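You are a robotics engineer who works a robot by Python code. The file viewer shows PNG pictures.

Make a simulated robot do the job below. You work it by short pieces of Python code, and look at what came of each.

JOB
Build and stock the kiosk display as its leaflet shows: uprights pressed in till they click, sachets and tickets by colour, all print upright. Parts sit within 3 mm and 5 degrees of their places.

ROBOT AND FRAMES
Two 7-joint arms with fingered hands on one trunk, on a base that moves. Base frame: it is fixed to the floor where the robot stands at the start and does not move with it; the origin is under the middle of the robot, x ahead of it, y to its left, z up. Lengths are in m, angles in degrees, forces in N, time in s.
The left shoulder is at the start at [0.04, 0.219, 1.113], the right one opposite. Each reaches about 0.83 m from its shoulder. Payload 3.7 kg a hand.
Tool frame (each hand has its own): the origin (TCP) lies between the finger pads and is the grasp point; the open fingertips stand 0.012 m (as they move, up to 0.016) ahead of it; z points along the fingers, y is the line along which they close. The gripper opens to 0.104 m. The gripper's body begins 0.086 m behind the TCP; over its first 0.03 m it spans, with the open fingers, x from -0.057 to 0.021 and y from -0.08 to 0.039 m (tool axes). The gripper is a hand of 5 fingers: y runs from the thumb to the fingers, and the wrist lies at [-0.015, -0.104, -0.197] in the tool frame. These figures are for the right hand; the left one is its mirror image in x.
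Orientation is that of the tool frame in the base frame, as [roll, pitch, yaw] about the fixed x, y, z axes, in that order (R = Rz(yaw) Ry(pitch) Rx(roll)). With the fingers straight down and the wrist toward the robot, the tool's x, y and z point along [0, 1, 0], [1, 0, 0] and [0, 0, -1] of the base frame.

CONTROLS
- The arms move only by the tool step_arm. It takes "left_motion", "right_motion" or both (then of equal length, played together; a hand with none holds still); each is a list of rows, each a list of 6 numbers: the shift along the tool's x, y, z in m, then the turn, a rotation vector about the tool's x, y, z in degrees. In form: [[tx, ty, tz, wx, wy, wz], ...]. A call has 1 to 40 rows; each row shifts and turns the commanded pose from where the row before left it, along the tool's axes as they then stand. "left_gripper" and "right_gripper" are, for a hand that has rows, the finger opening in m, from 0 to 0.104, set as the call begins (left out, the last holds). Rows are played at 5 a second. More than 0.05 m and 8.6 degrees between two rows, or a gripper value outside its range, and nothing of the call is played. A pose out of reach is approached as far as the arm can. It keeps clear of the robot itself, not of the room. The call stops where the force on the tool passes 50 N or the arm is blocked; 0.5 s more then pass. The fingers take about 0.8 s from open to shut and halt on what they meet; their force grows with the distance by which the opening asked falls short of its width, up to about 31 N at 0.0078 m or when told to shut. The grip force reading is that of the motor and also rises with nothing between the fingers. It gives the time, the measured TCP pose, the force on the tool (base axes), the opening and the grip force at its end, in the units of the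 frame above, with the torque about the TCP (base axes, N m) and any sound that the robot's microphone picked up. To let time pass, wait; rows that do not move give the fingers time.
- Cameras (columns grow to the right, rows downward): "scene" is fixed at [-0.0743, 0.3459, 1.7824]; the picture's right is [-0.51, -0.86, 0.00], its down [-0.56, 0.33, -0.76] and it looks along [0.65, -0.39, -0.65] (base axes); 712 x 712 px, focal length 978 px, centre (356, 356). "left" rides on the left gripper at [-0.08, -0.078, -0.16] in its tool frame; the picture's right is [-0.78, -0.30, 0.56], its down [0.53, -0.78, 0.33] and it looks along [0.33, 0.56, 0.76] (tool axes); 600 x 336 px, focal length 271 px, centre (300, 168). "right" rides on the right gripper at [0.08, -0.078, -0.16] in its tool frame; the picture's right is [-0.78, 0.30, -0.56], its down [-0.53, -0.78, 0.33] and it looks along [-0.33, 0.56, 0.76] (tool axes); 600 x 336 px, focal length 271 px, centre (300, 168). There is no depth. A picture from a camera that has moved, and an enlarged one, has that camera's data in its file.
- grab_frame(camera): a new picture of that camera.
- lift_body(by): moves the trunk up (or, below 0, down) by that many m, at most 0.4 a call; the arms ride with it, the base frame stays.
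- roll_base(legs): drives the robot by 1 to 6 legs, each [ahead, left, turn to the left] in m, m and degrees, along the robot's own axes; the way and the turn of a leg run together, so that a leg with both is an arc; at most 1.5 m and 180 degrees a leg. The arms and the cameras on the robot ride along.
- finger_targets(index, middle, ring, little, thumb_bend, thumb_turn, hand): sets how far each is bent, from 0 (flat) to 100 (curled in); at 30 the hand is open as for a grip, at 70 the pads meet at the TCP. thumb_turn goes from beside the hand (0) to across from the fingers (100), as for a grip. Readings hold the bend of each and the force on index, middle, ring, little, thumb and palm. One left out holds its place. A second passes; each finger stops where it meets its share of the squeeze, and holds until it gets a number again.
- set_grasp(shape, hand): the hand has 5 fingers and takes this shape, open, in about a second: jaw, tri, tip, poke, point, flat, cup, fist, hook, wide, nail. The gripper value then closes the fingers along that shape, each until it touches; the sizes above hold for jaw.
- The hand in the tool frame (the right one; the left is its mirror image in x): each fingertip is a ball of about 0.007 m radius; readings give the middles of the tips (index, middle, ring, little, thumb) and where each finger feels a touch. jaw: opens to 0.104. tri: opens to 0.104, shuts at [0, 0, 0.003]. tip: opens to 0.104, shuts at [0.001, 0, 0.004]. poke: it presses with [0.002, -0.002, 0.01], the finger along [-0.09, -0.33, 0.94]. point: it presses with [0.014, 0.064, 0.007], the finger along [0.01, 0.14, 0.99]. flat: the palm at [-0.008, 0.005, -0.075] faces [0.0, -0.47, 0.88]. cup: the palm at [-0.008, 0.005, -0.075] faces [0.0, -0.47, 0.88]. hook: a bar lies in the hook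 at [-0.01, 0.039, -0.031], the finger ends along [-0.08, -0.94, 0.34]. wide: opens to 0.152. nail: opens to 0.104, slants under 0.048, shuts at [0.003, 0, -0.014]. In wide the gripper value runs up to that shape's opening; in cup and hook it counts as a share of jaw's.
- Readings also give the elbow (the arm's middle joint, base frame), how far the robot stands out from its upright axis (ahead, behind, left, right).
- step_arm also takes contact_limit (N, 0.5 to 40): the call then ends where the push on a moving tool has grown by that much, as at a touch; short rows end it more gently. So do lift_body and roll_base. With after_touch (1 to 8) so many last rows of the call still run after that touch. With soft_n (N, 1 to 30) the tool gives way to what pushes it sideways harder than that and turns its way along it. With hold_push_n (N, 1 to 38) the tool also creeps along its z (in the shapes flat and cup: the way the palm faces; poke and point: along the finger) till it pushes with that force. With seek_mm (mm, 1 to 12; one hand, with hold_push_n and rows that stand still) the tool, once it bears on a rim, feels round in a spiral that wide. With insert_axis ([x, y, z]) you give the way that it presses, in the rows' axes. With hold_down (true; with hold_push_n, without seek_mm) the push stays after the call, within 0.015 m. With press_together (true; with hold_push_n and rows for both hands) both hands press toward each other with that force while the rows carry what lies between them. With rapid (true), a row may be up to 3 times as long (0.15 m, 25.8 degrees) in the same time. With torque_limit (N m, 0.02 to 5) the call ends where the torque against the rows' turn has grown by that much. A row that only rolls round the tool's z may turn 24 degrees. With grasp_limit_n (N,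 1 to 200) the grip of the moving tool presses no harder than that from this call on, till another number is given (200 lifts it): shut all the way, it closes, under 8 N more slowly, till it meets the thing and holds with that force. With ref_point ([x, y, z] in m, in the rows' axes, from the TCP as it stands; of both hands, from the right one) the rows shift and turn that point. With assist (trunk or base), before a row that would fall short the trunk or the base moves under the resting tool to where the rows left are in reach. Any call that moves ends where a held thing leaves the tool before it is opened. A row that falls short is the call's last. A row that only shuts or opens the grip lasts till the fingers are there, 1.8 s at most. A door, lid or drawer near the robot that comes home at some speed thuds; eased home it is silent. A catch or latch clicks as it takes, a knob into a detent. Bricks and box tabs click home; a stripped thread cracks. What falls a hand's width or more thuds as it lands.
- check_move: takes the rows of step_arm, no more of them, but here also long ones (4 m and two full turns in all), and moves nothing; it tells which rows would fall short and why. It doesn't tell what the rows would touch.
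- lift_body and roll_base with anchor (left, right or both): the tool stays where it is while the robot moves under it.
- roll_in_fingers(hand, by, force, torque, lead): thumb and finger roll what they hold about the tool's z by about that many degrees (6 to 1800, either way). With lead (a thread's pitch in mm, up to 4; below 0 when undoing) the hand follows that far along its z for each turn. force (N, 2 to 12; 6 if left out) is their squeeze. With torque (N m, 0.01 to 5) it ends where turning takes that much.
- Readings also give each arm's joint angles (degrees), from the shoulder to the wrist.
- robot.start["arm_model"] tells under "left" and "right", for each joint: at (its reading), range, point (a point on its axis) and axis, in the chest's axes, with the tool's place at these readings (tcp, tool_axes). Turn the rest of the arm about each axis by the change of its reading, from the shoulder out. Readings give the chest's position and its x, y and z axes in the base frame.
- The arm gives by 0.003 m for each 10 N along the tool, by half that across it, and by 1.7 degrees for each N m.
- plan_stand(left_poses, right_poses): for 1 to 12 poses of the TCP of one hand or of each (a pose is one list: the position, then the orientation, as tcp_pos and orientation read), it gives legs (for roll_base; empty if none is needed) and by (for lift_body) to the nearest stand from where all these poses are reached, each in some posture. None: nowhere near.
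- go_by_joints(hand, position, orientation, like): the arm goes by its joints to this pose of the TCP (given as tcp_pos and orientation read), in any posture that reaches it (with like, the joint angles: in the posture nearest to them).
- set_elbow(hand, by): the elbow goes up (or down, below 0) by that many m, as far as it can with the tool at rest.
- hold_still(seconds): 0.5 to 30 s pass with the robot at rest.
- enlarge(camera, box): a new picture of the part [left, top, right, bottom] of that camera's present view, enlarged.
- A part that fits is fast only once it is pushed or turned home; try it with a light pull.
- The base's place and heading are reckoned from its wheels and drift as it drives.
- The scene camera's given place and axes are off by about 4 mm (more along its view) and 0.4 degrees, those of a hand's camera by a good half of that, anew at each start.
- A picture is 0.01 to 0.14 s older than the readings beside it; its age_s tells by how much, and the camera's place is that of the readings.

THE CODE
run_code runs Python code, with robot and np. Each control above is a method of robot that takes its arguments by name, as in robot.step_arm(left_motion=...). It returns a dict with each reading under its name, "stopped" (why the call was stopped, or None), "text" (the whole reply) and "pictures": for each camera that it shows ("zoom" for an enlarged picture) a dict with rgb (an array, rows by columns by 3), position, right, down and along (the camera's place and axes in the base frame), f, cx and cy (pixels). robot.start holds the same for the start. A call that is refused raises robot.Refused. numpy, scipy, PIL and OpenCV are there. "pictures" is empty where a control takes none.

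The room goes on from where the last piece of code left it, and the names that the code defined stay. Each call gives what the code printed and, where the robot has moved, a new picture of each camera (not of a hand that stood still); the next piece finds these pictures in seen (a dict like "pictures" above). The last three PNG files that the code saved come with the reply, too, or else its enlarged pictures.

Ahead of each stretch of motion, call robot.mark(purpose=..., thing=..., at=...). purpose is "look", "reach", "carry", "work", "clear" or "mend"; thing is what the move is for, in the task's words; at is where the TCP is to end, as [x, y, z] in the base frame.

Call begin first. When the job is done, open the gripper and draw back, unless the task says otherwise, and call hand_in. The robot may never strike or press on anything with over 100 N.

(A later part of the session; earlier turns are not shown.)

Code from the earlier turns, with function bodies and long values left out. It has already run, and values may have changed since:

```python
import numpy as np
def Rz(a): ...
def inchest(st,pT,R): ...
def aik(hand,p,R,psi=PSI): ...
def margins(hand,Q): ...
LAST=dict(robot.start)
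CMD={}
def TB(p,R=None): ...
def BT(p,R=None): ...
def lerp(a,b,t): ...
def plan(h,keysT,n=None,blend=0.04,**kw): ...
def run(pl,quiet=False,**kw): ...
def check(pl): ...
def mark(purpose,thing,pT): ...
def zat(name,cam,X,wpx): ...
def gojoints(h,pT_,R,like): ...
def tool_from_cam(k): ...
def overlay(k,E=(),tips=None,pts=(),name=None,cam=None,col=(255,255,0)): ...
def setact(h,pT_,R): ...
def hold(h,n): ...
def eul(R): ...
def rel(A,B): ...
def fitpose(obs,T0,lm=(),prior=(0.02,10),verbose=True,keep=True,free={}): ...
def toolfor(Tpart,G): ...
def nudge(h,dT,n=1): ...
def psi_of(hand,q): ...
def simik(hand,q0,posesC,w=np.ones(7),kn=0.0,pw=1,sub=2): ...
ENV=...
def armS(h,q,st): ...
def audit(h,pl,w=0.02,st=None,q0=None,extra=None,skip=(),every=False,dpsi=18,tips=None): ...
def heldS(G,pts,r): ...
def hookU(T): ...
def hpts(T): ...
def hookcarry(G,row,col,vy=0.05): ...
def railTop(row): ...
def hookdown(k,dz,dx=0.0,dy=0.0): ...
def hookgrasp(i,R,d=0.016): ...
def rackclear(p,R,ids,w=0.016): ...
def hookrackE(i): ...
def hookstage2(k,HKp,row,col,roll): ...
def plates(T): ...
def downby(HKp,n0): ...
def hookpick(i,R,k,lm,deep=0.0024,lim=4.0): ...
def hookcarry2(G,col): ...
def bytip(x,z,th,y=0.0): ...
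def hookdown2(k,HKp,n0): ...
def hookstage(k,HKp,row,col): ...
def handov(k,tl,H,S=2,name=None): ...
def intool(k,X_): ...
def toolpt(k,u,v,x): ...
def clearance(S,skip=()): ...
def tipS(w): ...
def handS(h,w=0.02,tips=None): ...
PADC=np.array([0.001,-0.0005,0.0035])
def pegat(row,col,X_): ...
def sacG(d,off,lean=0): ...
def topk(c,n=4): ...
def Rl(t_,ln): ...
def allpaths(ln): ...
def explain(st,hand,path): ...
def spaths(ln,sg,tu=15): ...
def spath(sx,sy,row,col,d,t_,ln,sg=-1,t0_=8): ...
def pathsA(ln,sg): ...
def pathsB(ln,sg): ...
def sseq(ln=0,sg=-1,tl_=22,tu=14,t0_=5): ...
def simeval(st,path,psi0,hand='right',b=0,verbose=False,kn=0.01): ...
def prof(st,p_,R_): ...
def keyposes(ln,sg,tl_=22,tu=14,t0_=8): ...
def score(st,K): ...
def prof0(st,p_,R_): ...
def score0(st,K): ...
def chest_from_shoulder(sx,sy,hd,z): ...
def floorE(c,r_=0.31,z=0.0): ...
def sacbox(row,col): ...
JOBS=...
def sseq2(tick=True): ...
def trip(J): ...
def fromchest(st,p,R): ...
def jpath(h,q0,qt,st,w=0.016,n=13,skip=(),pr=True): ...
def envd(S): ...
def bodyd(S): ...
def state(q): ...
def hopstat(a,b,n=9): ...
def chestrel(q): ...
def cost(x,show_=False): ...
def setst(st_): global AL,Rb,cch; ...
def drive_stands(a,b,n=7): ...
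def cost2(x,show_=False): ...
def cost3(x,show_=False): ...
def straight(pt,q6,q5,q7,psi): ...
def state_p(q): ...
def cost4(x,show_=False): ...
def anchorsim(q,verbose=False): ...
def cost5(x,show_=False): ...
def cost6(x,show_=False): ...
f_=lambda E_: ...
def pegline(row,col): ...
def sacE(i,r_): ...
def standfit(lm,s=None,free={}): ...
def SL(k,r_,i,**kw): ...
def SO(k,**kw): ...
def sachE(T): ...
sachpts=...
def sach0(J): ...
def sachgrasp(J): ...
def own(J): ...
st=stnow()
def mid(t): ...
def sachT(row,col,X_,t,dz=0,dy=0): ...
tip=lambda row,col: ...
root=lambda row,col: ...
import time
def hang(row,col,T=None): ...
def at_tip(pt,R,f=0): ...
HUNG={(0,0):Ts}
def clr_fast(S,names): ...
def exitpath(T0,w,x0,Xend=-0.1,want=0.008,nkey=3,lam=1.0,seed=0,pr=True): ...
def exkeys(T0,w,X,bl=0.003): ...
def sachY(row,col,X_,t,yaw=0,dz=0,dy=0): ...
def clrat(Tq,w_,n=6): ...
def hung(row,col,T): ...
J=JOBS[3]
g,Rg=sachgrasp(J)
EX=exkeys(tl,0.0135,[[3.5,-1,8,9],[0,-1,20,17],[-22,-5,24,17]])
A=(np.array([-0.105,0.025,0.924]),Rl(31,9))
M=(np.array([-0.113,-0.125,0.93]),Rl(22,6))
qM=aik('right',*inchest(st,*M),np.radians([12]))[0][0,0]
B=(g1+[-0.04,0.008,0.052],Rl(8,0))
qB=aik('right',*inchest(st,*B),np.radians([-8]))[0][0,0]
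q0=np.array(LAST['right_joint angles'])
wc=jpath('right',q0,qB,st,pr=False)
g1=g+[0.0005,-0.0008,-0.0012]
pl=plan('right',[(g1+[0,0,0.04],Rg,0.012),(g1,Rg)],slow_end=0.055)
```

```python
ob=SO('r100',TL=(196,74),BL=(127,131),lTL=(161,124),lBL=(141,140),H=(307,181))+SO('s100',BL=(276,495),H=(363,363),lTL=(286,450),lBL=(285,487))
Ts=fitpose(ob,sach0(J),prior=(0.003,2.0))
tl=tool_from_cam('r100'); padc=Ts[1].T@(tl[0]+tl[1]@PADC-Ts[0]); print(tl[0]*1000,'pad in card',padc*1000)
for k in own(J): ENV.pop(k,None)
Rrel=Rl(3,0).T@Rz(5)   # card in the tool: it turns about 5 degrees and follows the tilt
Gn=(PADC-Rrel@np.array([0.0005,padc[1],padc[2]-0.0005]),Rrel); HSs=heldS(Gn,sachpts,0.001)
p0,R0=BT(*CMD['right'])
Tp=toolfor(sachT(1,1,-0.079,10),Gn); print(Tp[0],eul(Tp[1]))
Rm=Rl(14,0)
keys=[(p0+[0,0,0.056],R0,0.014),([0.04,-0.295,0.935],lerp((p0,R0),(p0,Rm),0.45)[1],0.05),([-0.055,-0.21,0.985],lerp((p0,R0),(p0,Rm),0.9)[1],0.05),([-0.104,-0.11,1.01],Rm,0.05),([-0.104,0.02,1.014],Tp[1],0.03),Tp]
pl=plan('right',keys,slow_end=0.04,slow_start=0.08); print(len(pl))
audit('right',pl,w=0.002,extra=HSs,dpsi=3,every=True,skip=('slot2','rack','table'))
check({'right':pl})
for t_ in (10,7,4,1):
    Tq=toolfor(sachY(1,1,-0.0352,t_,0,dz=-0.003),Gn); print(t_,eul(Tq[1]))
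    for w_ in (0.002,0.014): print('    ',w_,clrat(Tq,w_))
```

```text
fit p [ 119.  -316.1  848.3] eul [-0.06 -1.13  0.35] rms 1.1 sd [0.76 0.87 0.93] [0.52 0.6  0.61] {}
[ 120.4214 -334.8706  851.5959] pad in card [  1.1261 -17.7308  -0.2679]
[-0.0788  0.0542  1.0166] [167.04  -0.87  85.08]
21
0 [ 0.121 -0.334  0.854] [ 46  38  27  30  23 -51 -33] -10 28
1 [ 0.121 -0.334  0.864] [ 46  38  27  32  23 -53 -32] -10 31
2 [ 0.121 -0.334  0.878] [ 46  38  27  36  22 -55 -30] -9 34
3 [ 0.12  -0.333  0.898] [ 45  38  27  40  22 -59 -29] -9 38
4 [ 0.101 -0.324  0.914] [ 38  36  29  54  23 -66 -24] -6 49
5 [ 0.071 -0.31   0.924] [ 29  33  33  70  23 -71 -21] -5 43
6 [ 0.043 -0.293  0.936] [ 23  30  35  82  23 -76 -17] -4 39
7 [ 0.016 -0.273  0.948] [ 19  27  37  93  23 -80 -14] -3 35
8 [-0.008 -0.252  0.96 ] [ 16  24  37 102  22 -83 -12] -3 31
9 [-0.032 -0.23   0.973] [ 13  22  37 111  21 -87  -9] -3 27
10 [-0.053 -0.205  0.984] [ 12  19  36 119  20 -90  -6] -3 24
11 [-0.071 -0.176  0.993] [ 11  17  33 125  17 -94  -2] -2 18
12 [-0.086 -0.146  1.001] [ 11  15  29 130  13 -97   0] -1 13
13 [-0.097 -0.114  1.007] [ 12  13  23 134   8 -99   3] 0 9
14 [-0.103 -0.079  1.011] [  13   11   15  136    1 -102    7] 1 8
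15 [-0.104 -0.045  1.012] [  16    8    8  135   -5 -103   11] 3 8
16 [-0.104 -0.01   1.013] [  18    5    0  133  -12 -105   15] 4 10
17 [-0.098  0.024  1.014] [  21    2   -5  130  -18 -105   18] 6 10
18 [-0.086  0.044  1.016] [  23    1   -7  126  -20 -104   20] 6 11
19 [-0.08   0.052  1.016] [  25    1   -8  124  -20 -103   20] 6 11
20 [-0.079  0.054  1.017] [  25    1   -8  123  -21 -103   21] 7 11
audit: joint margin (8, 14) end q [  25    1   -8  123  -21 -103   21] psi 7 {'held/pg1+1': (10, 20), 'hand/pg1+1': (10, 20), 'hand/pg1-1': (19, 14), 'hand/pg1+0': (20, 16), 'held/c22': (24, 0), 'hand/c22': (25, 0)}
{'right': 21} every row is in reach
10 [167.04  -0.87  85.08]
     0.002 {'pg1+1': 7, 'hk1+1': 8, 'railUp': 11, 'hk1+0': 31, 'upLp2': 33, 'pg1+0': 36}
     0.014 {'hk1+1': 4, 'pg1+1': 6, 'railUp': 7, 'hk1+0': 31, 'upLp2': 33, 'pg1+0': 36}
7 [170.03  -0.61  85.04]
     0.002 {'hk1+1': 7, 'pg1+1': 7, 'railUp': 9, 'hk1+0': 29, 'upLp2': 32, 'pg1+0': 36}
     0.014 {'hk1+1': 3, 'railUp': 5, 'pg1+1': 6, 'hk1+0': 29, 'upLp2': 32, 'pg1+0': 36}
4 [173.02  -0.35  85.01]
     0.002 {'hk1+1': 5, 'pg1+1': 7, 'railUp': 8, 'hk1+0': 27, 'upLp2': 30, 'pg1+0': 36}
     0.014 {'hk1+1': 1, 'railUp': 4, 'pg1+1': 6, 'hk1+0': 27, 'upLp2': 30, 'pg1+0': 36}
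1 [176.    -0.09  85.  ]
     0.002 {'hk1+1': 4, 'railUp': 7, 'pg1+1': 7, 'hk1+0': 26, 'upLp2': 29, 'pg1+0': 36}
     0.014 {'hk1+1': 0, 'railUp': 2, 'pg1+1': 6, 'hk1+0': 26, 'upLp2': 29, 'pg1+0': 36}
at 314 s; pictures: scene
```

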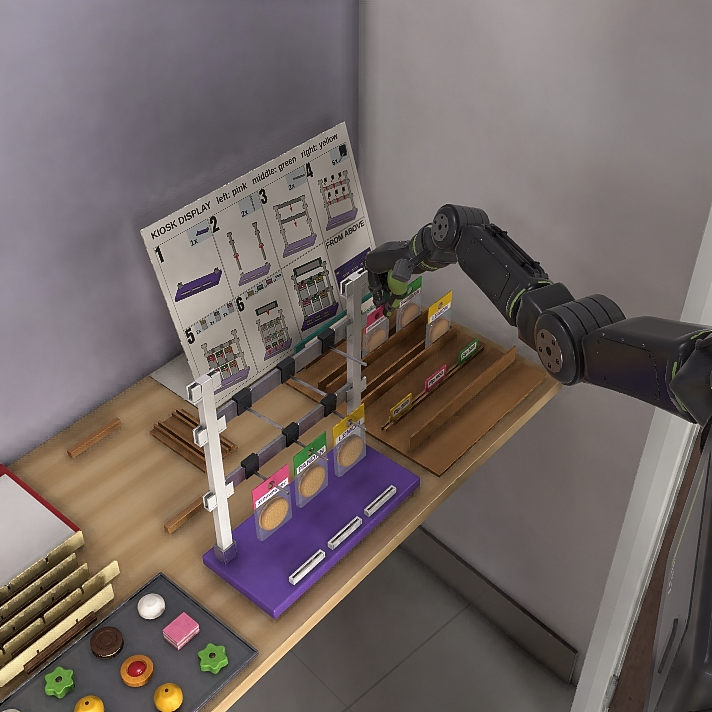

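```python
mark('carry','pink sachet',toolfor(sachT(1,1,-0.0352,7),Gn)[0])
r=run({'right':pl}); print(psi_of('right',LAST['right_joint angles']),LAST['trunk travel left (down, up)'])
zat('r101','right',pegat(1,1,-0.06),200); zat('s101','scene',pegat(1,1,-0.06),130);  zat('l101','left',pegat(1,1,-0.06),100)
```

```text
t 319.4 stopped: None
right T [ -78.5   53.5 1016.4] err [ 0.2 -0.7 -0.2] [ 0.23 -0.06  0.19] F [-0.5 -0.6  0.4] w 0.0001 g 4.5 ff [4.8, 0.1, 0.0, 0.0, 4.7, 0.1]
   q [28.2, 13.4, -16.5, 124.1, -11.1, -107.7, 34.5] elbow [-0.334 -0.105  0.961]
right_touch [[0.0014, -0.0004, 0.004], None, None, None, [0.0011, -0.0033, 0.0031]]
21.390908855309505 [-0.46, 0.011]
at 319 s; pictures: scene, right, 874_zoom.png, 876_zoom.png, 878_zoom.png
```

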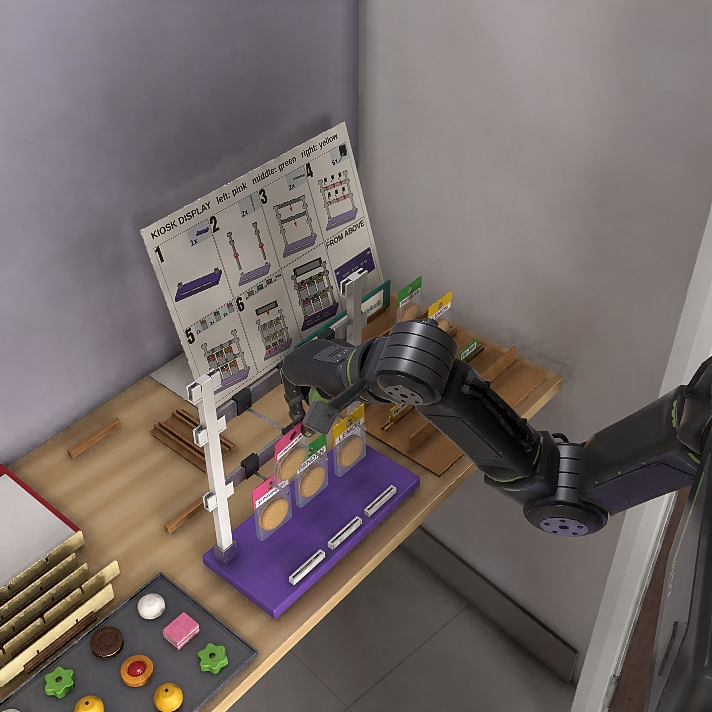

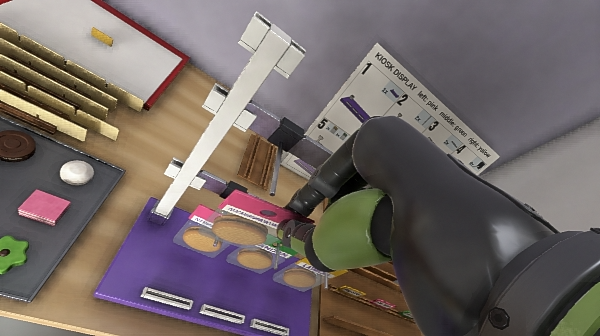

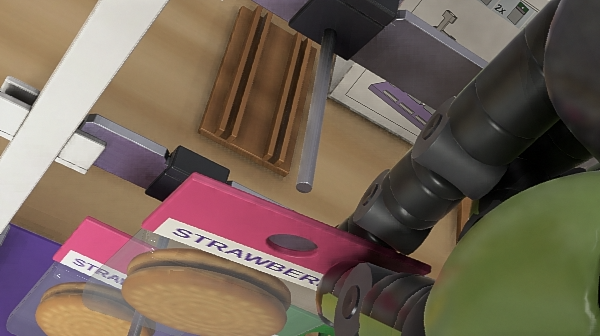

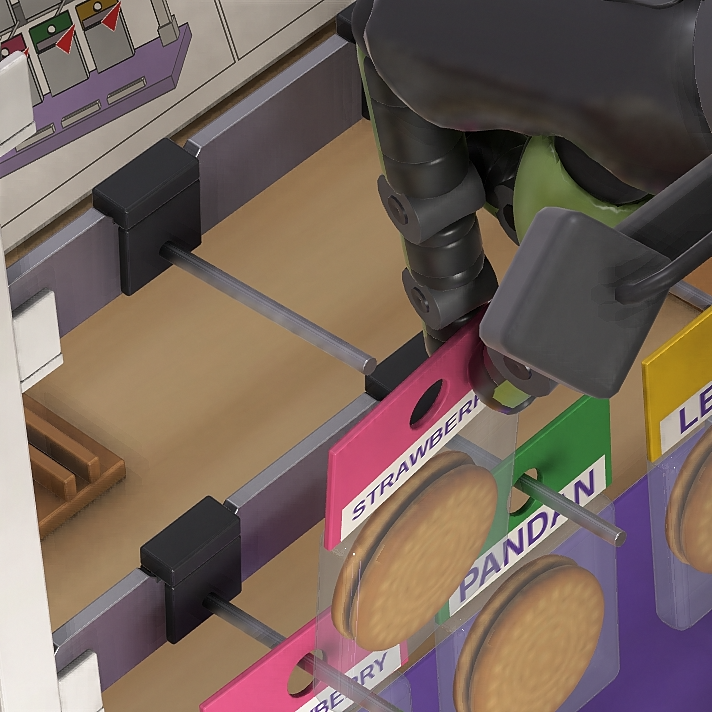

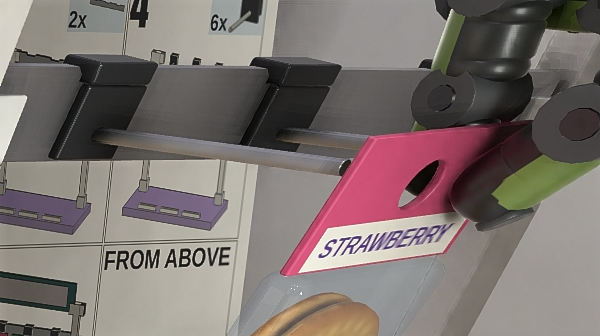

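```python
ob=SO('r101',TL=(193,178),BL=(140,226),lTL=(169,219),lBL=(153,233),H=(291,245),TR=(430,271))+SO('s101',TL=(334,445),BL=(329,549),H=(428,404),lTL=(342,511),lBL=(341,542))+SO('l101',TL=(374,140),BL=(287,276),H=(420,183),lTL=(327,228),lBL=(298,273),lBR=(446,252))
lm=[('r101',tip(1,1),304,187),('s101',tip(1,1),369,367),('l101',tip(1,1),347,168),('r101',root(1,1),330,33),('s101',root(1,1),166,249),('l101',root(1,1),99,137),('l101',root(1,0),281,134),('s101',root(0,1),210,601),('s101',tip(0,0),620,539)]
Ts=fitpose(ob,sachT(1,1,-0.079,10),lm=lm,prior=(0.005,6))
print('hole - peg line',(Ts[0]-pegat(1,1,Ts[0][0]))*1000)
tl=tool_from_cam('r101'); Gs=rel(tl,Ts); setact('right',*tl); print(Gs[0]*1000,Ts[1].T@(tl[0]+tl[1]@PADC-Ts[0])*1000)
for k in ('r101','s101','l101'): overlay(k,sachE(Ts)+[pegline(1,1)])
for t_ in (8,6,4):
    Tq=toolfor(sachY(1,1,-0.035,t_,0,dz=-0.003),Gs); print(t_,eul(Tq[1]))
    for w_ in (0.002,0.012): print('    ',w_,clrat(Tq,w_))
```

```text
fit p [ -79.9   72.8 1012.6] eul [-2.6  -6.72  2.98] rms 1.7 sd [0.22 0.22 0.25] [0.27 0.39 0.26] {}
    ('s101', '-1,cw,cu', 334, 445) [-1.6  6.6]
hole - peg line [ 0.     -0.1977 -1.2431]
[18.9719 -3.6457  3.5061] [  0.6375 -18.2255  -0.5549]
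8 [166.11  -3.89  82.59]
     0.002 {'pg1+1': 7, 'hk1+1': 9, 'railUp': 11, 'hk1+0': 30, 'pg1+0': 33, 'upLp2': 38}
     0.012 {'pg1+1': 6, 'hk1+1': 7, 'railUp': 8, 'hk1+0': 30, 'pg1+0': 33, 'upLp2': 38}
6 [168.1   -3.63  82.46]
     0.002 {'pg1+1': 7, 'hk1+1': 8, 'railUp': 10, 'hk1+0': 29, 'pg1+0': 33, 'upLp2': 38}
     0.012 {'hk1+1': 6, 'pg1+1': 6, 'railUp': 7, 'hk1+0': 29, 'pg1+0': 33, 'upLp2': 37}
4 [170.09  -3.37  82.34]
     0.002 {'pg1+1': 7, 'hk1+1': 8, 'railUp': 9, 'hk1+0': 28, 'pg1+0': 33, 'upLp2': 37}
     0.012 {'hk1+1': 5, 'railUp': 6, 'pg1+1': 6, 'hk1+0': 28, 'pg1+0': 33, 'upLp2': 37}
at 319 s; pictures: ov_r101.png, ov_s101.png, ov_l101.png
```

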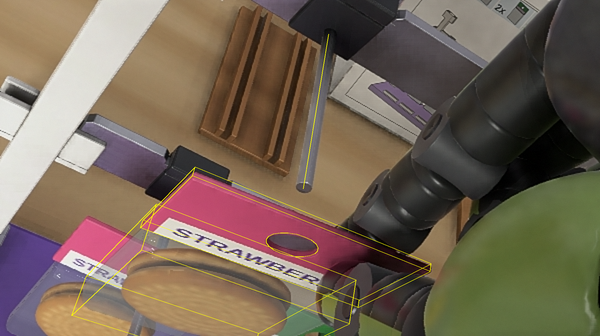

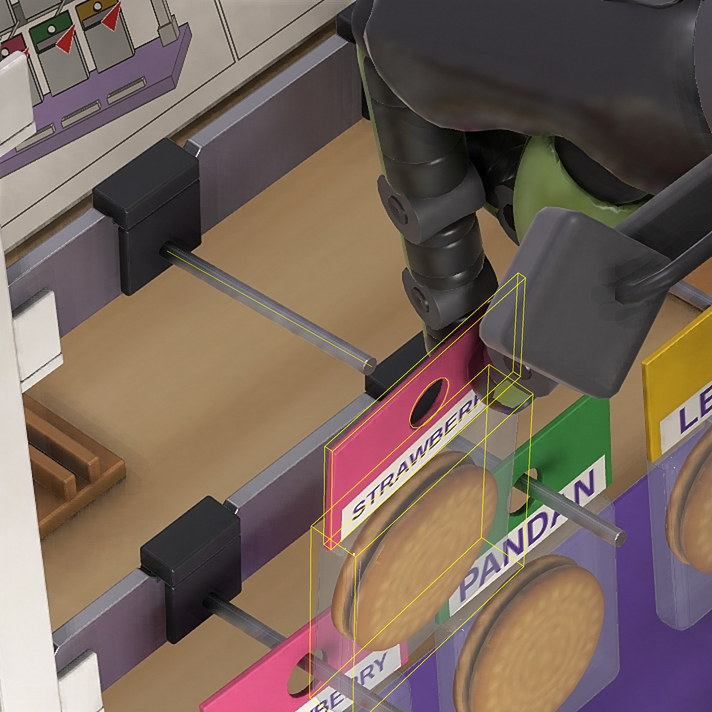

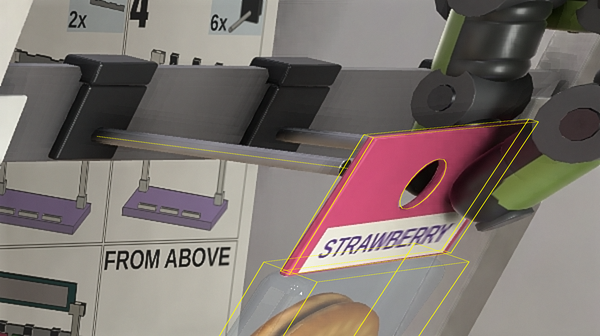

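```python
keys=[(*toolfor(sachY(1,1,-0.071,6.5,2,dz=0.0002),Gs),0.003),(*toolfor(sachY(1,1,-0.060,6,1,dz=0.0002),Gs),0.004),(*toolfor(sachY(1,1,-0.041,5,0,dz=-0.0003),Gs),0.004),toolfor(sachY(1,1,-0.0350,5,0,dz=-0.0033),Gs)]
pl=plan('right',keys,v=0.009,w=2.5); print(len(pl))
audit('right',pl,w=0.002,dpsi=4,extra=heldS(Gs,sachpts,0.0),skip=(),every=True)
if check({'right':pl}):
    mark('carry','pink sachet',keys[-1][0])
    r=run({'right':pl},contact_limit=3.5)
    zat('r102','right',pegat(1,1,-0.035),160); zat('s102','scene',pegat(1,1,-0.035),130);  zat('l102','left',pegat(1,1,-0.035),100)
```

```text
7
0 [-0.076  0.054  1.016] [  28   13  -15  123  -10 -106   34] 21 8
1 [-0.068  0.054  1.016] [  28   13  -14  121   -9 -105   35] 20 10
2 [-0.06   0.054  1.016] [  29   12  -13  119   -9 -104   35] 19 10
3 [-0.052  0.054  1.015] [  30   12  -13  117   -8 -104   35] 19 11
4 [-0.043  0.054  1.014] [  31   12  -13  115   -8 -103   35] 19 11
5 [-0.037  0.054  1.011] [  31   12  -13  114   -8 -102   36] 19 12
6 [-0.035  0.054  1.01 ] [  31   13  -13  113   -8 -102   36] 19 13
audit: joint margin (8, 0) end q [  31   13  -13  113   -8 -102   36] psi 19 {'held/pg1+1': (3, 2), 'hand/pg1+1': (7, 6), 'hand/hk1+1': (8, 6), 'hand/railUp': (10, 6), 'held/sc0+1': (18, 6), 'held/hk0+1': (21, 6)}
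{'right': 7} every row is in reach
t 321.8 stopped: None
right T [ -34.9   52.7 1009.2] err [-0.2 -0.9 -0.8] [-0.4   0.06 -0.24] F [ 0.9 -0.5  0.7] w 0.0001 g 3.7 ff [4.6, 0.1, 0.0, 0.1, 4.8, 0.0]
   q [31.8, 12.4, -13.1, 114.2, -9.4, -103.1, 35.6] elbow [-0.319 -0.097  0.972]
right_touch [[0.0009, -0.0009, 0.0042], None, None, None, [0.0011, -0.0039, 0.0031]]
at 322 s; pictures: scene, right, 883_zoom.png, 885_zoom.png, 887_zoom.png
```

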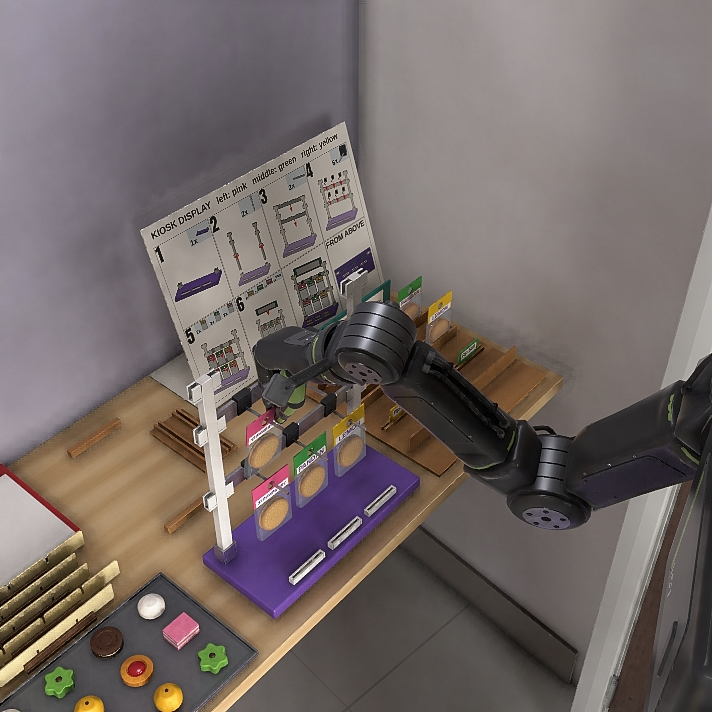

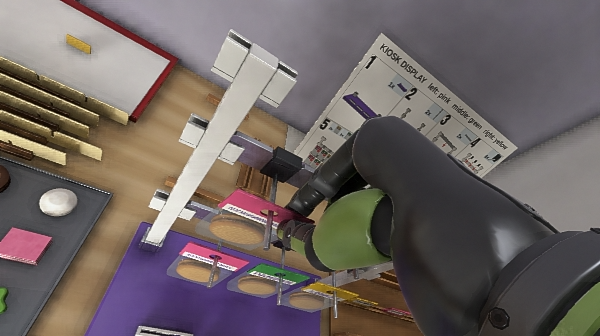

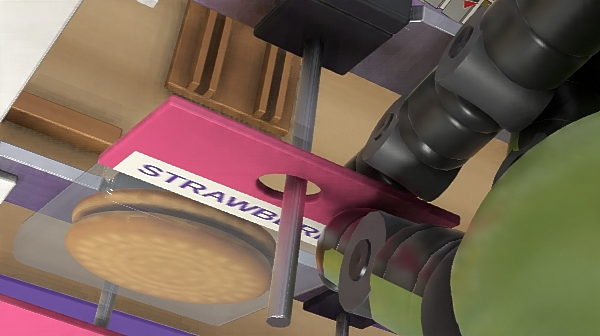

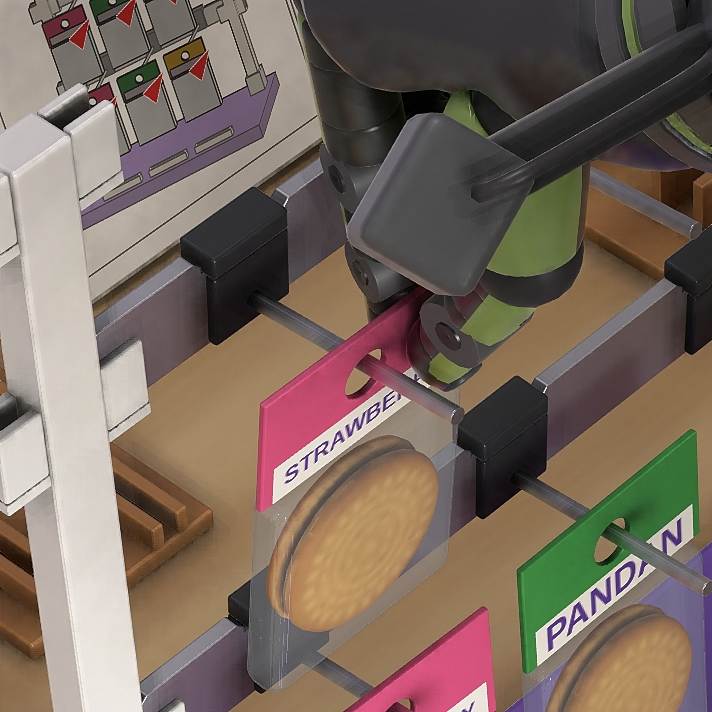

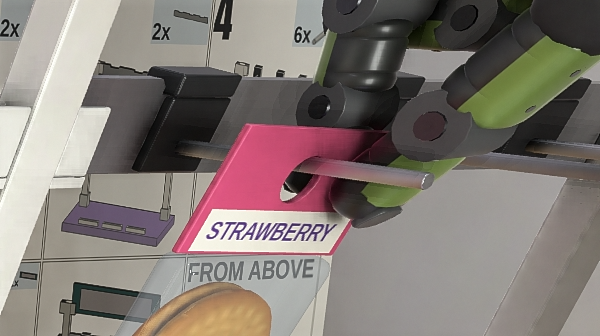

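```python
ob=SO('r102',TL=(171,101),BL=(99,162),lTL=(136,152),lBL=(114,169),H=(289,186),TR=(459,222))+SO('s102',TL=(266,407),BL=(262,511),H=(364,374),lTL=(275,469),lBL=(275,503))+SO('l102',TL=(252,127),BL=(177,253),H=(301,180),lTL=(212,209),lBL=(187,252),lBR=(330,252))
lm=[('r102',tip(1,1),279,322),('s102',tip(1,1),457,417),('l102',tip(1,1),428,181),('r102',root(1,1),314,43),('s102',root(1,1),255,299),('l102',root(1,1),182,147),('s102',root(0,0),523,481),('s102',tip(1,0),695,232)]
Ts=fitpose(ob,sachT(1,1,-0.035,5),lm=lm,prior=(0.005,6))
print('hole - peg line',(Ts[0]-pegat(1,1,Ts[0][0]))*1000)
tl=tool_from_cam('r102'); setact('right',*tl); print(clrat(tl,0.014))
```

```text
fit p [ -36.4   72.5 1006.9] eul [ 1.58 -5.65  0.44] rms 1.6 sd [0.22 0.21 0.27] [0.27 0.4  0.27] {}
    ('s102', [-5.0, -0.7, 898.1], 523, 481) [-6. -3.]
    ('s102', [-65.0, 1.2, 1014.8], 695, 232) [-0.3 -4.4]
hole - peg line [ 0.     -0.4981 -3.5406]
{'hk1+1': 5, 'pg1+1': 6, 'railUp': 6, 'hk1+0': 29, 'pg1+0': 32, 'upLp2': 37}
at 322 s; pictures: none, as the robot has not moved
```

```python
mark('carry','pink sachet',BT(*CMD['right'])[0]+[0.0014,0.0003,0])
r=run({'right':nudge('right',[0.0014,0.0003,0],1)},quiet=True)
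p1,R1=BT(*CMD['right'])
mark('clear','pink sachet',p1+[-0.06,-0.02,0.03])
pl=[TB(p1,R1),TB(p1+[-0.0005,0,0],R1),TB(p1+[-0.001,-0.0005,0.001],R1),TB(p1+[-0.001,-0.001,0.002],R1)]
r=run({'right':pl},right_gripper=0.014); time.sleep(1.5)
zat('s103','scene',pegat(1,1,-0.035),130);  zat('l103','left',pegat(1,1,-0.035),100); zat('r103','right',pegat(1,1,-0.035),160)
```

```text
t 324.2 stopped: None
right T [ -35.1   52.2 1012.1] err [ 0.7 -0.3  1.1] [-0.1  -0.25 -0.05] F [-0.2 -0.   0.2] w 0.0138 g 0.1 ff [0.1, 0.0, 0.0, 0.0, 0.0, 0.0]
   q [32.1, 12.3, -13.1, 114.2, -9.3, -103.4, 35.4] elbow [-0.32  -0.094  0.967]
at 325 s; pictures: scene, right, 892_zoom.png, 894_zoom.png, 896_zoom.png
```

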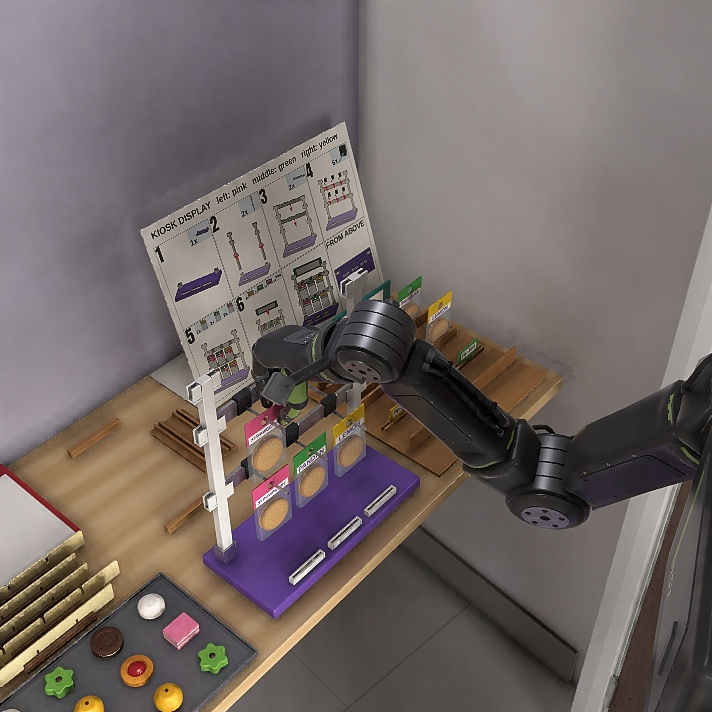

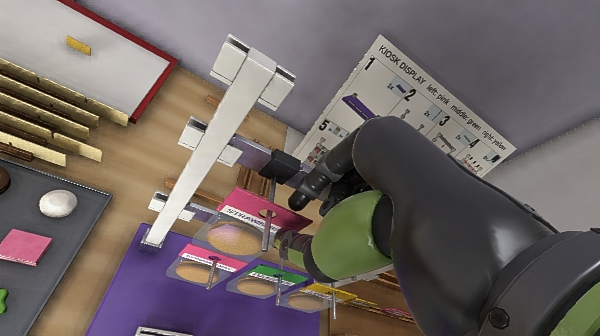

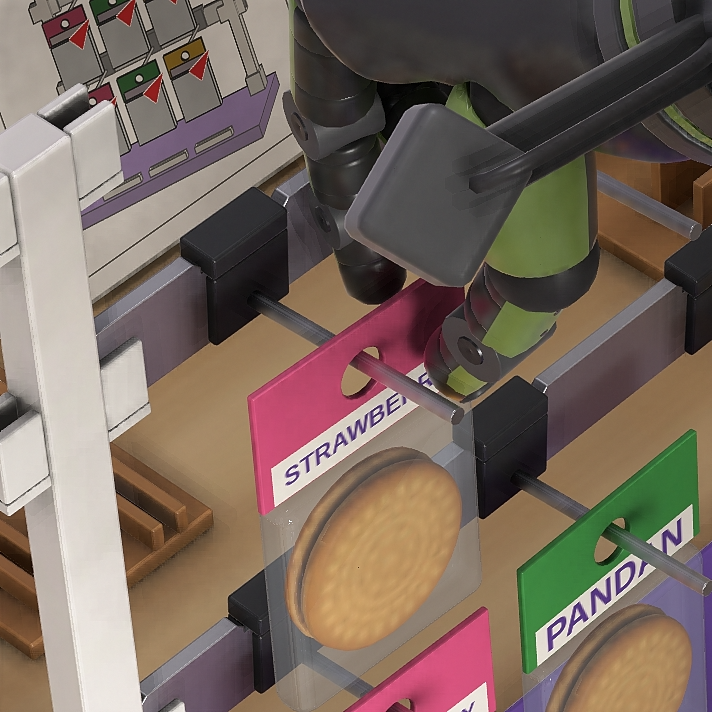

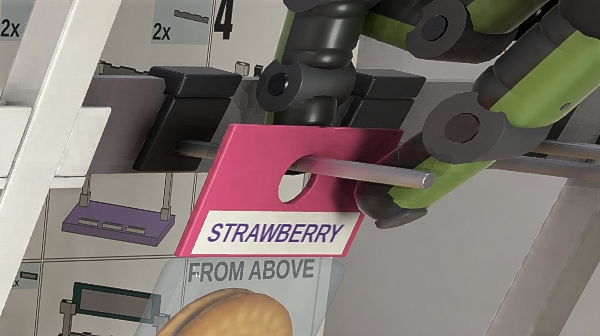

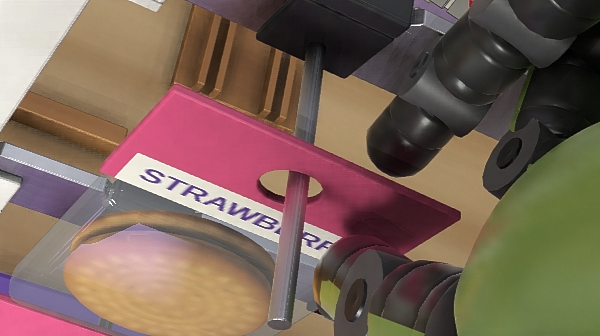

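```python
ob=SO('r103',TL=(174,89),BL=(101,169),lTL=(137,153),lBL=(115,176),H=(290,186),TR=(459,219))+SO('s103',TL=(254,400),BL=(265,514),H=(362,371),lTL=(272,467),lBL=(275,506))+SO('l103',TL=(235,126),BL=(179,257),H=(298,181),lTL=(209,210),lBL=(191,256),lBR=(341,255),lTR=(360,213),TR=(404,129))
lm=[('r103',tip(1,1),279,324),('s103',tip(1,1),457,417),('l103',tip(1,1),428,181),('r103',root(1,1),315,47),('s103',root(1,1),255,299),('l103',root(1,1),182,147)]
Ts=fitpose(ob,sachT(1,1,-0.035,0),lm=lm,prior=(0.005,6))
print('hole - peg line',(Ts[0]-pegat(1,1,Ts[0][0]))*1000)
tl=tool_from_cam('r103'); setact('right',*tl); FT=np.array(LAST['right_fingertips'])
ix=tl[0]+tl[1]@FT[0]; th=tl[0]+tl[1]@FT[4]; print('index',ix*1000,'in card',Ts[1].T@(ix-Ts[0])*1000,'thumb',Ts[1].T@(th-Ts[0])*1000)
hung(1,1,Ts); overlay('s103',sachE(Ts))
```

```text
fit p [ -35.6   72.4 1006.7] eul [ 0.82  1.57 -1.74] rms 1.2 sd [0.21 0.21 0.25] [0.23 0.4  0.24] {}
hole - peg line [ 0.     -0.5703 -3.7077]
index [ -21.265    51.9649 1010.1074] in card [ 14.8405 -19.9649   4.1132] thumb [-13.7297 -17.6444  -1.57  ]
at 325 s; pictures: ov_s103.png
```

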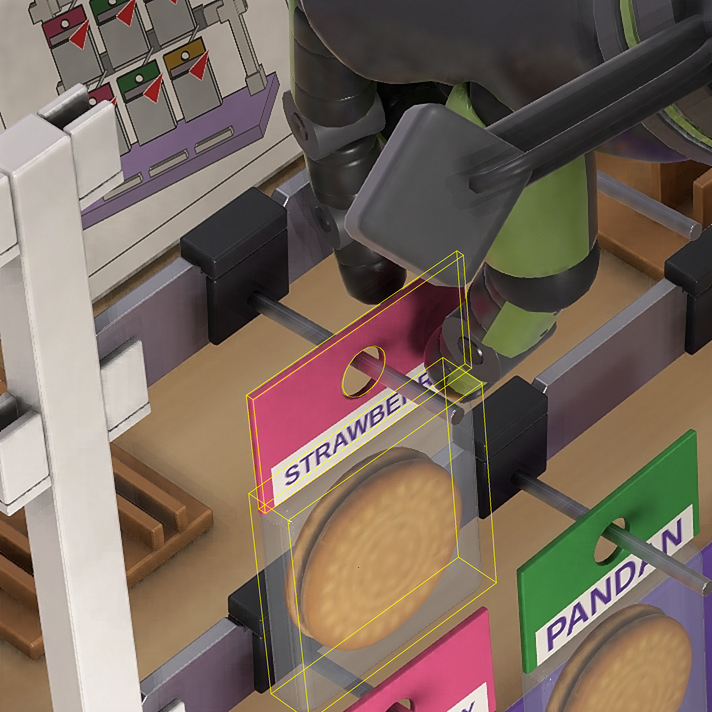

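```python
J=JOBS[4]; g,Rg=sachgrasp(J); g1=g+[0.0005,-0.0008,-0.0012]; print(g1,eul(Rg))
EX=exkeys(tl,0.0138,[[-1,-1,10,2],[-3,-2,22,6],[-22,-6,26,10]])
res=[]
for XA,YA,zA,tA in ((-0.08,0.035,1.035,22),(-0.09,0.0,1.035,22),(-0.09,-0.04,1.035,22),(-0.09,-0.08,1.03,22),(-0.1,-0.04,1.035,22)):
    A=(np.array([XA,YA,zA]),Rl(tA,0))
    pl=plan('right',EX+([(np.array([-0.08,0.035,1.035]),Rl(22,0),0.02)] if YA<0.03 else [])+[A],slow_start=0.06,w=5)
    Q=simik('right',LAST['right_joint angles'],[inchest(st,*BT(*p)) for p in pl],kn=0.03,pw=3); qe=Q[-1]
    for dB,tB in (([-0.04,0.0,0.055],8),([-0.09,0.02,0.07],12),([-0.14,0.05,0.09],14),([-0.17,0.09,0.11],16)):
        for ps in (-15,-8,0):
            B=(g1+dB,Rl(tB,-14)); qt=aik('right',*inchest(st,*B),np.radians([ps]))[0][0,0]
            res.append((jpath('right',qe,qt,st,pr=False),XA,YA,round(psi_of('right',qe)),round(margins('right',Q).min()),dB,ps,round(margins('right',qt)),int(qt[1])))
for dB in (-0.04,-0.09,-0.14,-0.17):
    for r_ in sorted([r_ for r_ in res if r_[5][0]==dB],key=lambda r_:-r_[0][0])[:4]: print(r_)
```

```text
[ 0.1206 -0.3834  0.8511] [174.74  17.93  88.38]
((-3, 'upRp2'), -0.09, -0.08, 23, 6, [-0.04, 0.0, 0.055], -15, 53, 31)
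((-10, 'upRp2'), -0.09, -0.04, 23, 7, [-0.04, 0.0, 0.055], 0, 55, 37)
((-10, 'upRp2'), -0.1, -0.04, 24, 5, [-0.04, 0.0, 0.055], -15, 53, 31)
((-11, 'upRp2'), -0.09, 0.0, 24, 9, [-0.04, 0.0, 0.055], -15, 53, 31)
((0, 'upRp2'), -0.09, -0.08, 23, 6, [-0.09, 0.02, 0.07], -8, 47, 27)
((0, 'upRp2'), -0.09, -0.08, 23, 6, [-0.09, 0.02, 0.07], 0, 49, 31)
((-1, 'upRp2'), -0.09, -0.08, 23, 6, [-0.09, 0.02, 0.07], -15, 46, 24)
((-10, 'upRp2'), -0.09, -0.04, 23, 7, [-0.09, 0.02, 0.07], -15, 46, 24)
((13, 'pg1-1'), -0.09, -0.08, 23, 6, [-0.14, 0.05, 0.09], 0, 42, 25)
((12, 'upRp2'), -0.09, -0.08, 23, 6, [-0.14, 0.05, 0.09], -15, 39, 18)
((12, 'upRp2'), -0.09, -0.08, 23, 6, [-0.14, 0.05, 0.09], -8, 40, 21)
((5, 'upR'), -0.1, -0.04, 24, 5, [-0.14, 0.05, 0.09], 0, 42, 25)
((13, 'pg1-1'), -0.09, -0.08, 23, 6, [-0.17, 0.09, 0.11], -15, 29, 12)
((13, 'pg1-1'), -0.09, -0.08, 23, 6, [-0.17, 0.09, 0.11], -8, 29, 16)
((13, 'pg1-1'), -0.09, -0.08, 23, 6, [-0.17, 0.09, 0.11], 0, 29, 21)
((13, 'upRp2'), -0.1, -0.04, 24, 5, [-0.17, 0.09, 0.11], -15, 29, 12)
at 325 s; pictures: none, as the robot has not moved
```

```python
for XM,XA,YA,zA,tA,lA in ((-0.08,-0.075,-0.14,1.02,18,0),(-0.08,-0.07,-0.17,1.0,18,-4),(-0.085,-0.065,-0.2,0.99,16,-8),(-0.085,-0.05,-0.23,0.98,16,-12)):
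    A=(np.array([XA,YA,zA]),Rl(tA,lA))
    pl=plan('right',EX+[(np.array([XM+0.005,0.03,1.036]),Rl(20,0),0.02),(np.array([XM,-0.09,1.036]),Rl(19,0),0.04),A],slow_start=0.06,w=5)
    qe=audit('right',pl,w=0.014,dpsi=2)
    for dB,tB in (([-0.04,0.0,0.055],8),([-0.07,0.02,0.065],10)):
        for ps in (-12,-4):
            B=(g1+dB,Rl(tB,-16)); qt=aik('right',*inchest(st,*B),np.radians([ps]))[0][0,0]
            print('    ',dB,ps,jpath('right',qe,qt,st,pr=False),round(margins('right',qt)))
```

```text
audit: joint margin (10, 6) end q [  4  32  21 131  20 -88  19] psi 20 {'hand/sc1+1': (4, 0), 'hand/hk1+1': (7, 0), 'hand/pg1+1': (8, 0), 'hand/railUp': (8, 0), 'hand/pg1-1': (13, 7), 'hand/pg1+0': (14, 5)}
     [-0.04, 0.0, 0.055] -12 (21, 'upRp2') 54
     [-0.04, 0.0, 0.055] -4 (20, 'upRp2') 55
     [-0.07, 0.02, 0.065] -12 (24, 'upRp2') 49
     [-0.07, 0.02, 0.065] -4 (24, 'upRp2') 50
audit: joint margin (10, 6) end q [  0  33  23 128  19 -83  17] psi 22 {'hand/sc1+1': (4, 0), 'hand/hk1+1': (7, 0), 'hand/pg1+1': (8, 0), 'hand/railUp': (8, 0), 'arm/door': (12, 11), 'hand/pg1-1': (12, 7)}
     [-0.04, 0.0, 0.055] -12 (17, 'door') 54
     [-0.04, 0.0, 0.055] -4 (17, 'door') 55
     [-0.07, 0.02, 0.065] -12 (17, 'door') 49
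     [-0.07, 0.02, 0.065] -4 (17, 'door') 50
audit: joint margin (9, 6) end q [ -1  35  24 125  19 -82  14] psi 24 {'arm/door': (1, 12), 'hand/sc1+1': (4, 0), 'hand/hk1+1': (7, 0), 'hand/pg1+1': (8, 0), 'hand/railUp': (8, 0), 'hand/pg1-1': (13, 7)}
     [-0.04, 0.0, 0.055] -12 (6, 'door') 54
     [-0.04, 0.0, 0.055] -4 (6, 'door') 55
     [-0.07, 0.02, 0.065] -12 (6, 'door') 49
     [-0.07, 0.02, 0.065] -4 (6, 'door') 50
audit: joint margin (9, 6) end q [ -2  37  25 120  17 -78  12] psi 25 {'arm/door': (-7, 13), 'hand/sc1+1': (4, 0), 'hand/hk1+1': (7, 0), 'hand/pg1+1': (8, 0), 'hand/railUp': (8, 0), 'hand/pg1-1': (13, 7)}
     [-0.04, 0.0, 0.055] -12 (-3, 'door') 54
     [-0.04, 0.0, 0.055] -4 (-3, 'door') 55
     [-0.07, 0.02, 0.065] -12 (-3, 'door') 49
     [-0.07, 0.02, 0.065] -4 (-3, 'door') 50
at 325 s; pictures: none, as the robot has not moved
```

```python
A=(np.array([-0.079,-0.14,1.025]),Rl(18,-2))
pl=plan('right',EX+[(np.array([-0.076,0.03,1.038]),Rl(20,0),0.02),(np.array([-0.081,-0.09,1.039]),Rl(19,0),0.04),A],slow_start=0.06,w=5)
qe=audit('right',pl,w=0.014,dpsi=2,every=True); print(clearance(armS('right',qe,st))['door'])
if check({'right':pl}):
    mark('clear','pink sachet',A[0])
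    r=run({'right':pl}); q0=np.array(LAST['right_joint angles']); print(psi_of('right',q0))
    B=(g1+[-0.055,0.008,0.058],Rl(9,-17)); qB=aik('right',*inchest(st,*B),np.radians([-10]))[0][0,0]; wc=jpath('right',q0,qB,st,pr=False); print(wc)
    if wc[0]>=18:
        mark('reach','green sachet',g1)
        gojoints('right',*B,qB); print(psi_of('right',LAST['right_joint angles']))
        zat('r104','right',sach0(J)[0],130); overlay('r104',sachE(sach0(J)))
        zat('s104','scene',pegat(1,1,-0.035)+[0,-0.01,-0.02],130); overlay('s104',sachE(HUNG[(1,1)]))
        pl=plan('right',[(g1+[0,0,0.04],Rg,0.012),(g1,Rg)],slow_end=0.055); print(len(pl))
        audit('right',pl,w=0.016,dpsi=3,every=True)
```

```text
0 [-0.036  0.053  1.014] [  31   12  -13  114   -9 -102   35] 18 12
1 [-0.037  0.052  1.024] [  31   13  -13  116  -10 -102   35] 19 13
2 [-0.046  0.049  1.033] [  29   14  -14  120  -12 -100   36] 21 14
3 [-0.063  0.042  1.035] [  26   15  -15  126  -12 -100   35] 22 14
4 [-0.073  0.029  1.037] [  24   18  -13  129   -7 -101   31] 23 14
5 [-0.077 -0.004  1.038] [  21   22   -7  132   -1 -100   29] 22 12
6 [-0.079 -0.037  1.039] [ 18  25   0 133   3 -99  27] 21 10
7 [-0.08  -0.071  1.038] [ 14  28   6 134   9 -97  25] 20 9
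8 [-0.08  -0.104  1.034] [ 10  30  13 134  14 -94  23] 20 10
9 [-0.079 -0.13   1.028] [  6  32  18 133  17 -92  20] 20 11
10 [-0.079 -0.14   1.025] [  5  32  20 132  18 -91  19] 20 11
audit: joint margin (9, 7) end q [  5  32  20 132  18 -91  19] psi 20 {'hand/sc1+1': (4, 0), 'hand/hk1+1': (7, 0), 'hand/pg1+1': (8, 0), 'hand/railUp': (8, 0), 'hand/sb1+1': (14, 0), 'hand/pg1+0': (16, 5)}
0.030181547818479607
{'right': 11} every row is in reach
t 328.0 stopped: None
right T [ -78.  -137.  1024.5] err [ 1.   3.  -0.5] [0.1  0.11 0.28] F [ 0.2 -0.4 -0.2] w 0.0138 g 0.1 ff [0.1, 0.0, 0.1, 0.0, 0.0, 0.1]
   q [6.2, 31.8, 20.0, 133.1, 18.4, -92.0, 19.2] elbow [-0.409 -0.241  0.958]
18.95051147125543
(23, 'upRp2')
t 331.1 stopped: None
right T [  66.3 -375.3  909.5] err [0.7 0.  0.4] [ 0.09  0.1  -0.03] F [-1.  -0.6  0.7] w 0.0138 g 0.1 ff [0.0, 0.0, 0.0, 0.0, 0.1, 0.0]
   q [28.0, 30.9, 37.7, 71.1, 10.4, -63.2, -29.9] elbow [-0.32  -0.215  0.995]
-8.168932603047137
6
0 [ 0.078 -0.377  0.905] [ 31  31  35  65   9 -60 -29] -8 54
1 [ 0.106 -0.381  0.896] [ 39  34  31  50   6 -55 -30] -9 49
2 [ 0.121 -0.383  0.878] [ 44  36  28  38   5 -49 -31] -11 37
3 [ 0.121 -0.383  0.862] [ 45  36  28  35   5 -45 -31] -11 34
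4 [ 0.121 -0.383  0.853] [ 45  36  28  33   5 -44 -31] -11 32
5 [ 0.121 -0.383  0.851] [ 45  36  28  32   5 -43 -31] -11 31
audit: joint margin (31, 5) end q [ 45  36  28  32   5 -43 -31] psi -11 {'hand/c22': (5, 3), 'hand/b22': (11, 5), 'hand/c12': (20, 5), 'hand/b12': (34, 5), 'hand/slot2': (42, 5), 'hand/header': (46, 5)}
at 331 s; pictures: scene, right, ov_r104.png, ov_s104.png
```

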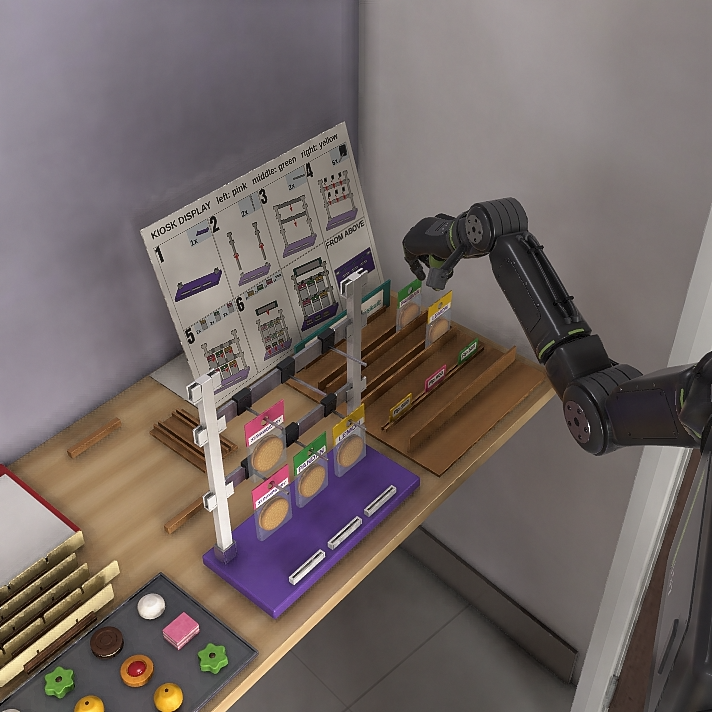

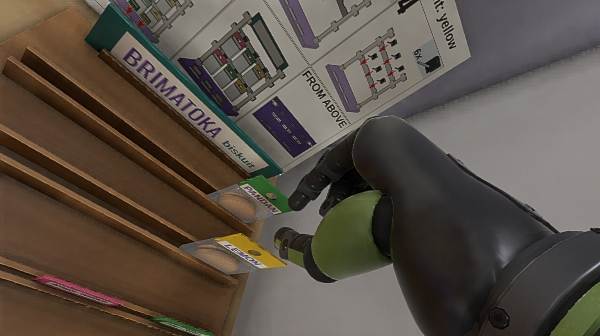

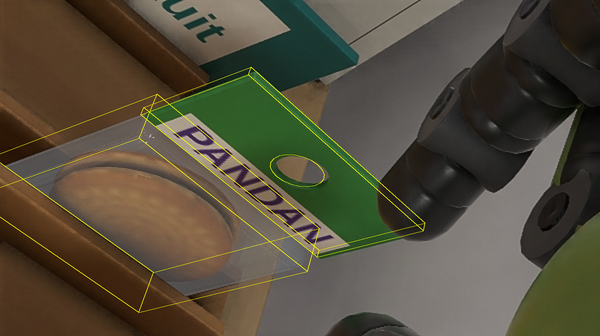

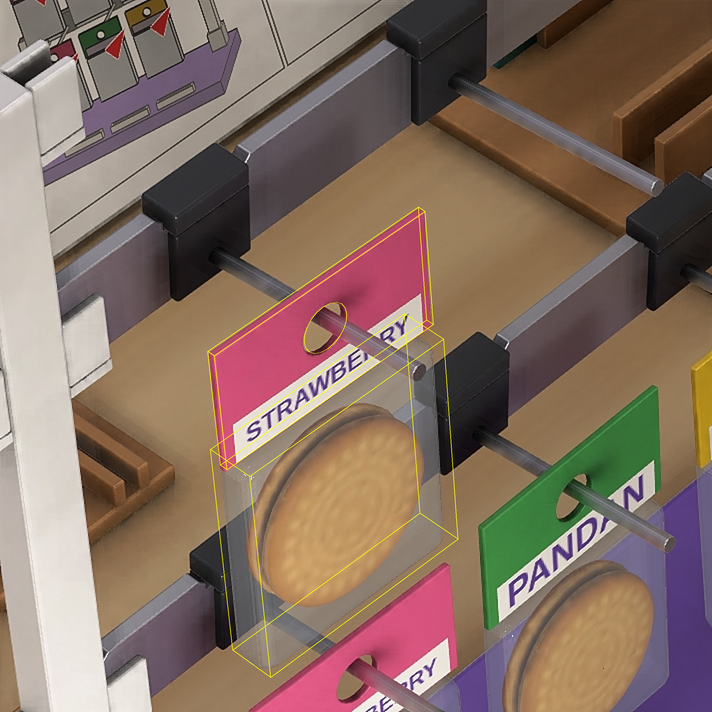

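```python
g1=g+[0.0002,0.0005,-0.0012]
pl=plan('right',[(g1+[0,0,0.04],Rg,0.012),(g1,Rg)],slow_end=0.055)
mark('reach','green sachet',g1)
r=run({'right':pl},quiet=True,right_gripper=0.017)
r=run({'right':hold('right',5)},right_gripper=0.0,grasp_limit_n=4)
zat('r105','right',sach0(J)[0],160); zat('s105','scene',sach0(J)[0],100)
```

```text
t 334.3 stopped: None
right T [ 120.7 -383.1  850.9] err [ 0.4 -1.1 -0.2] [0.03 0.05 0.07] F [-0.1 -0.3  0.9] w 0.0 g 4.0 ff [5.3, 0.1, 0.0, 0.1, 5.1, 0.0]
   q [44.3, 35.9, 28.9, 35.3, 5.9, -44.6, -31.6] elbow [-0.268 -0.213  1.058]
right_touch [[0.0018, -0.0022, 0.0028], None, None, None, [0.0006, -0.0045, 0.003]]
at 334 s; pictures: scene, right, 909_zoom.png, 911_zoom.png
```

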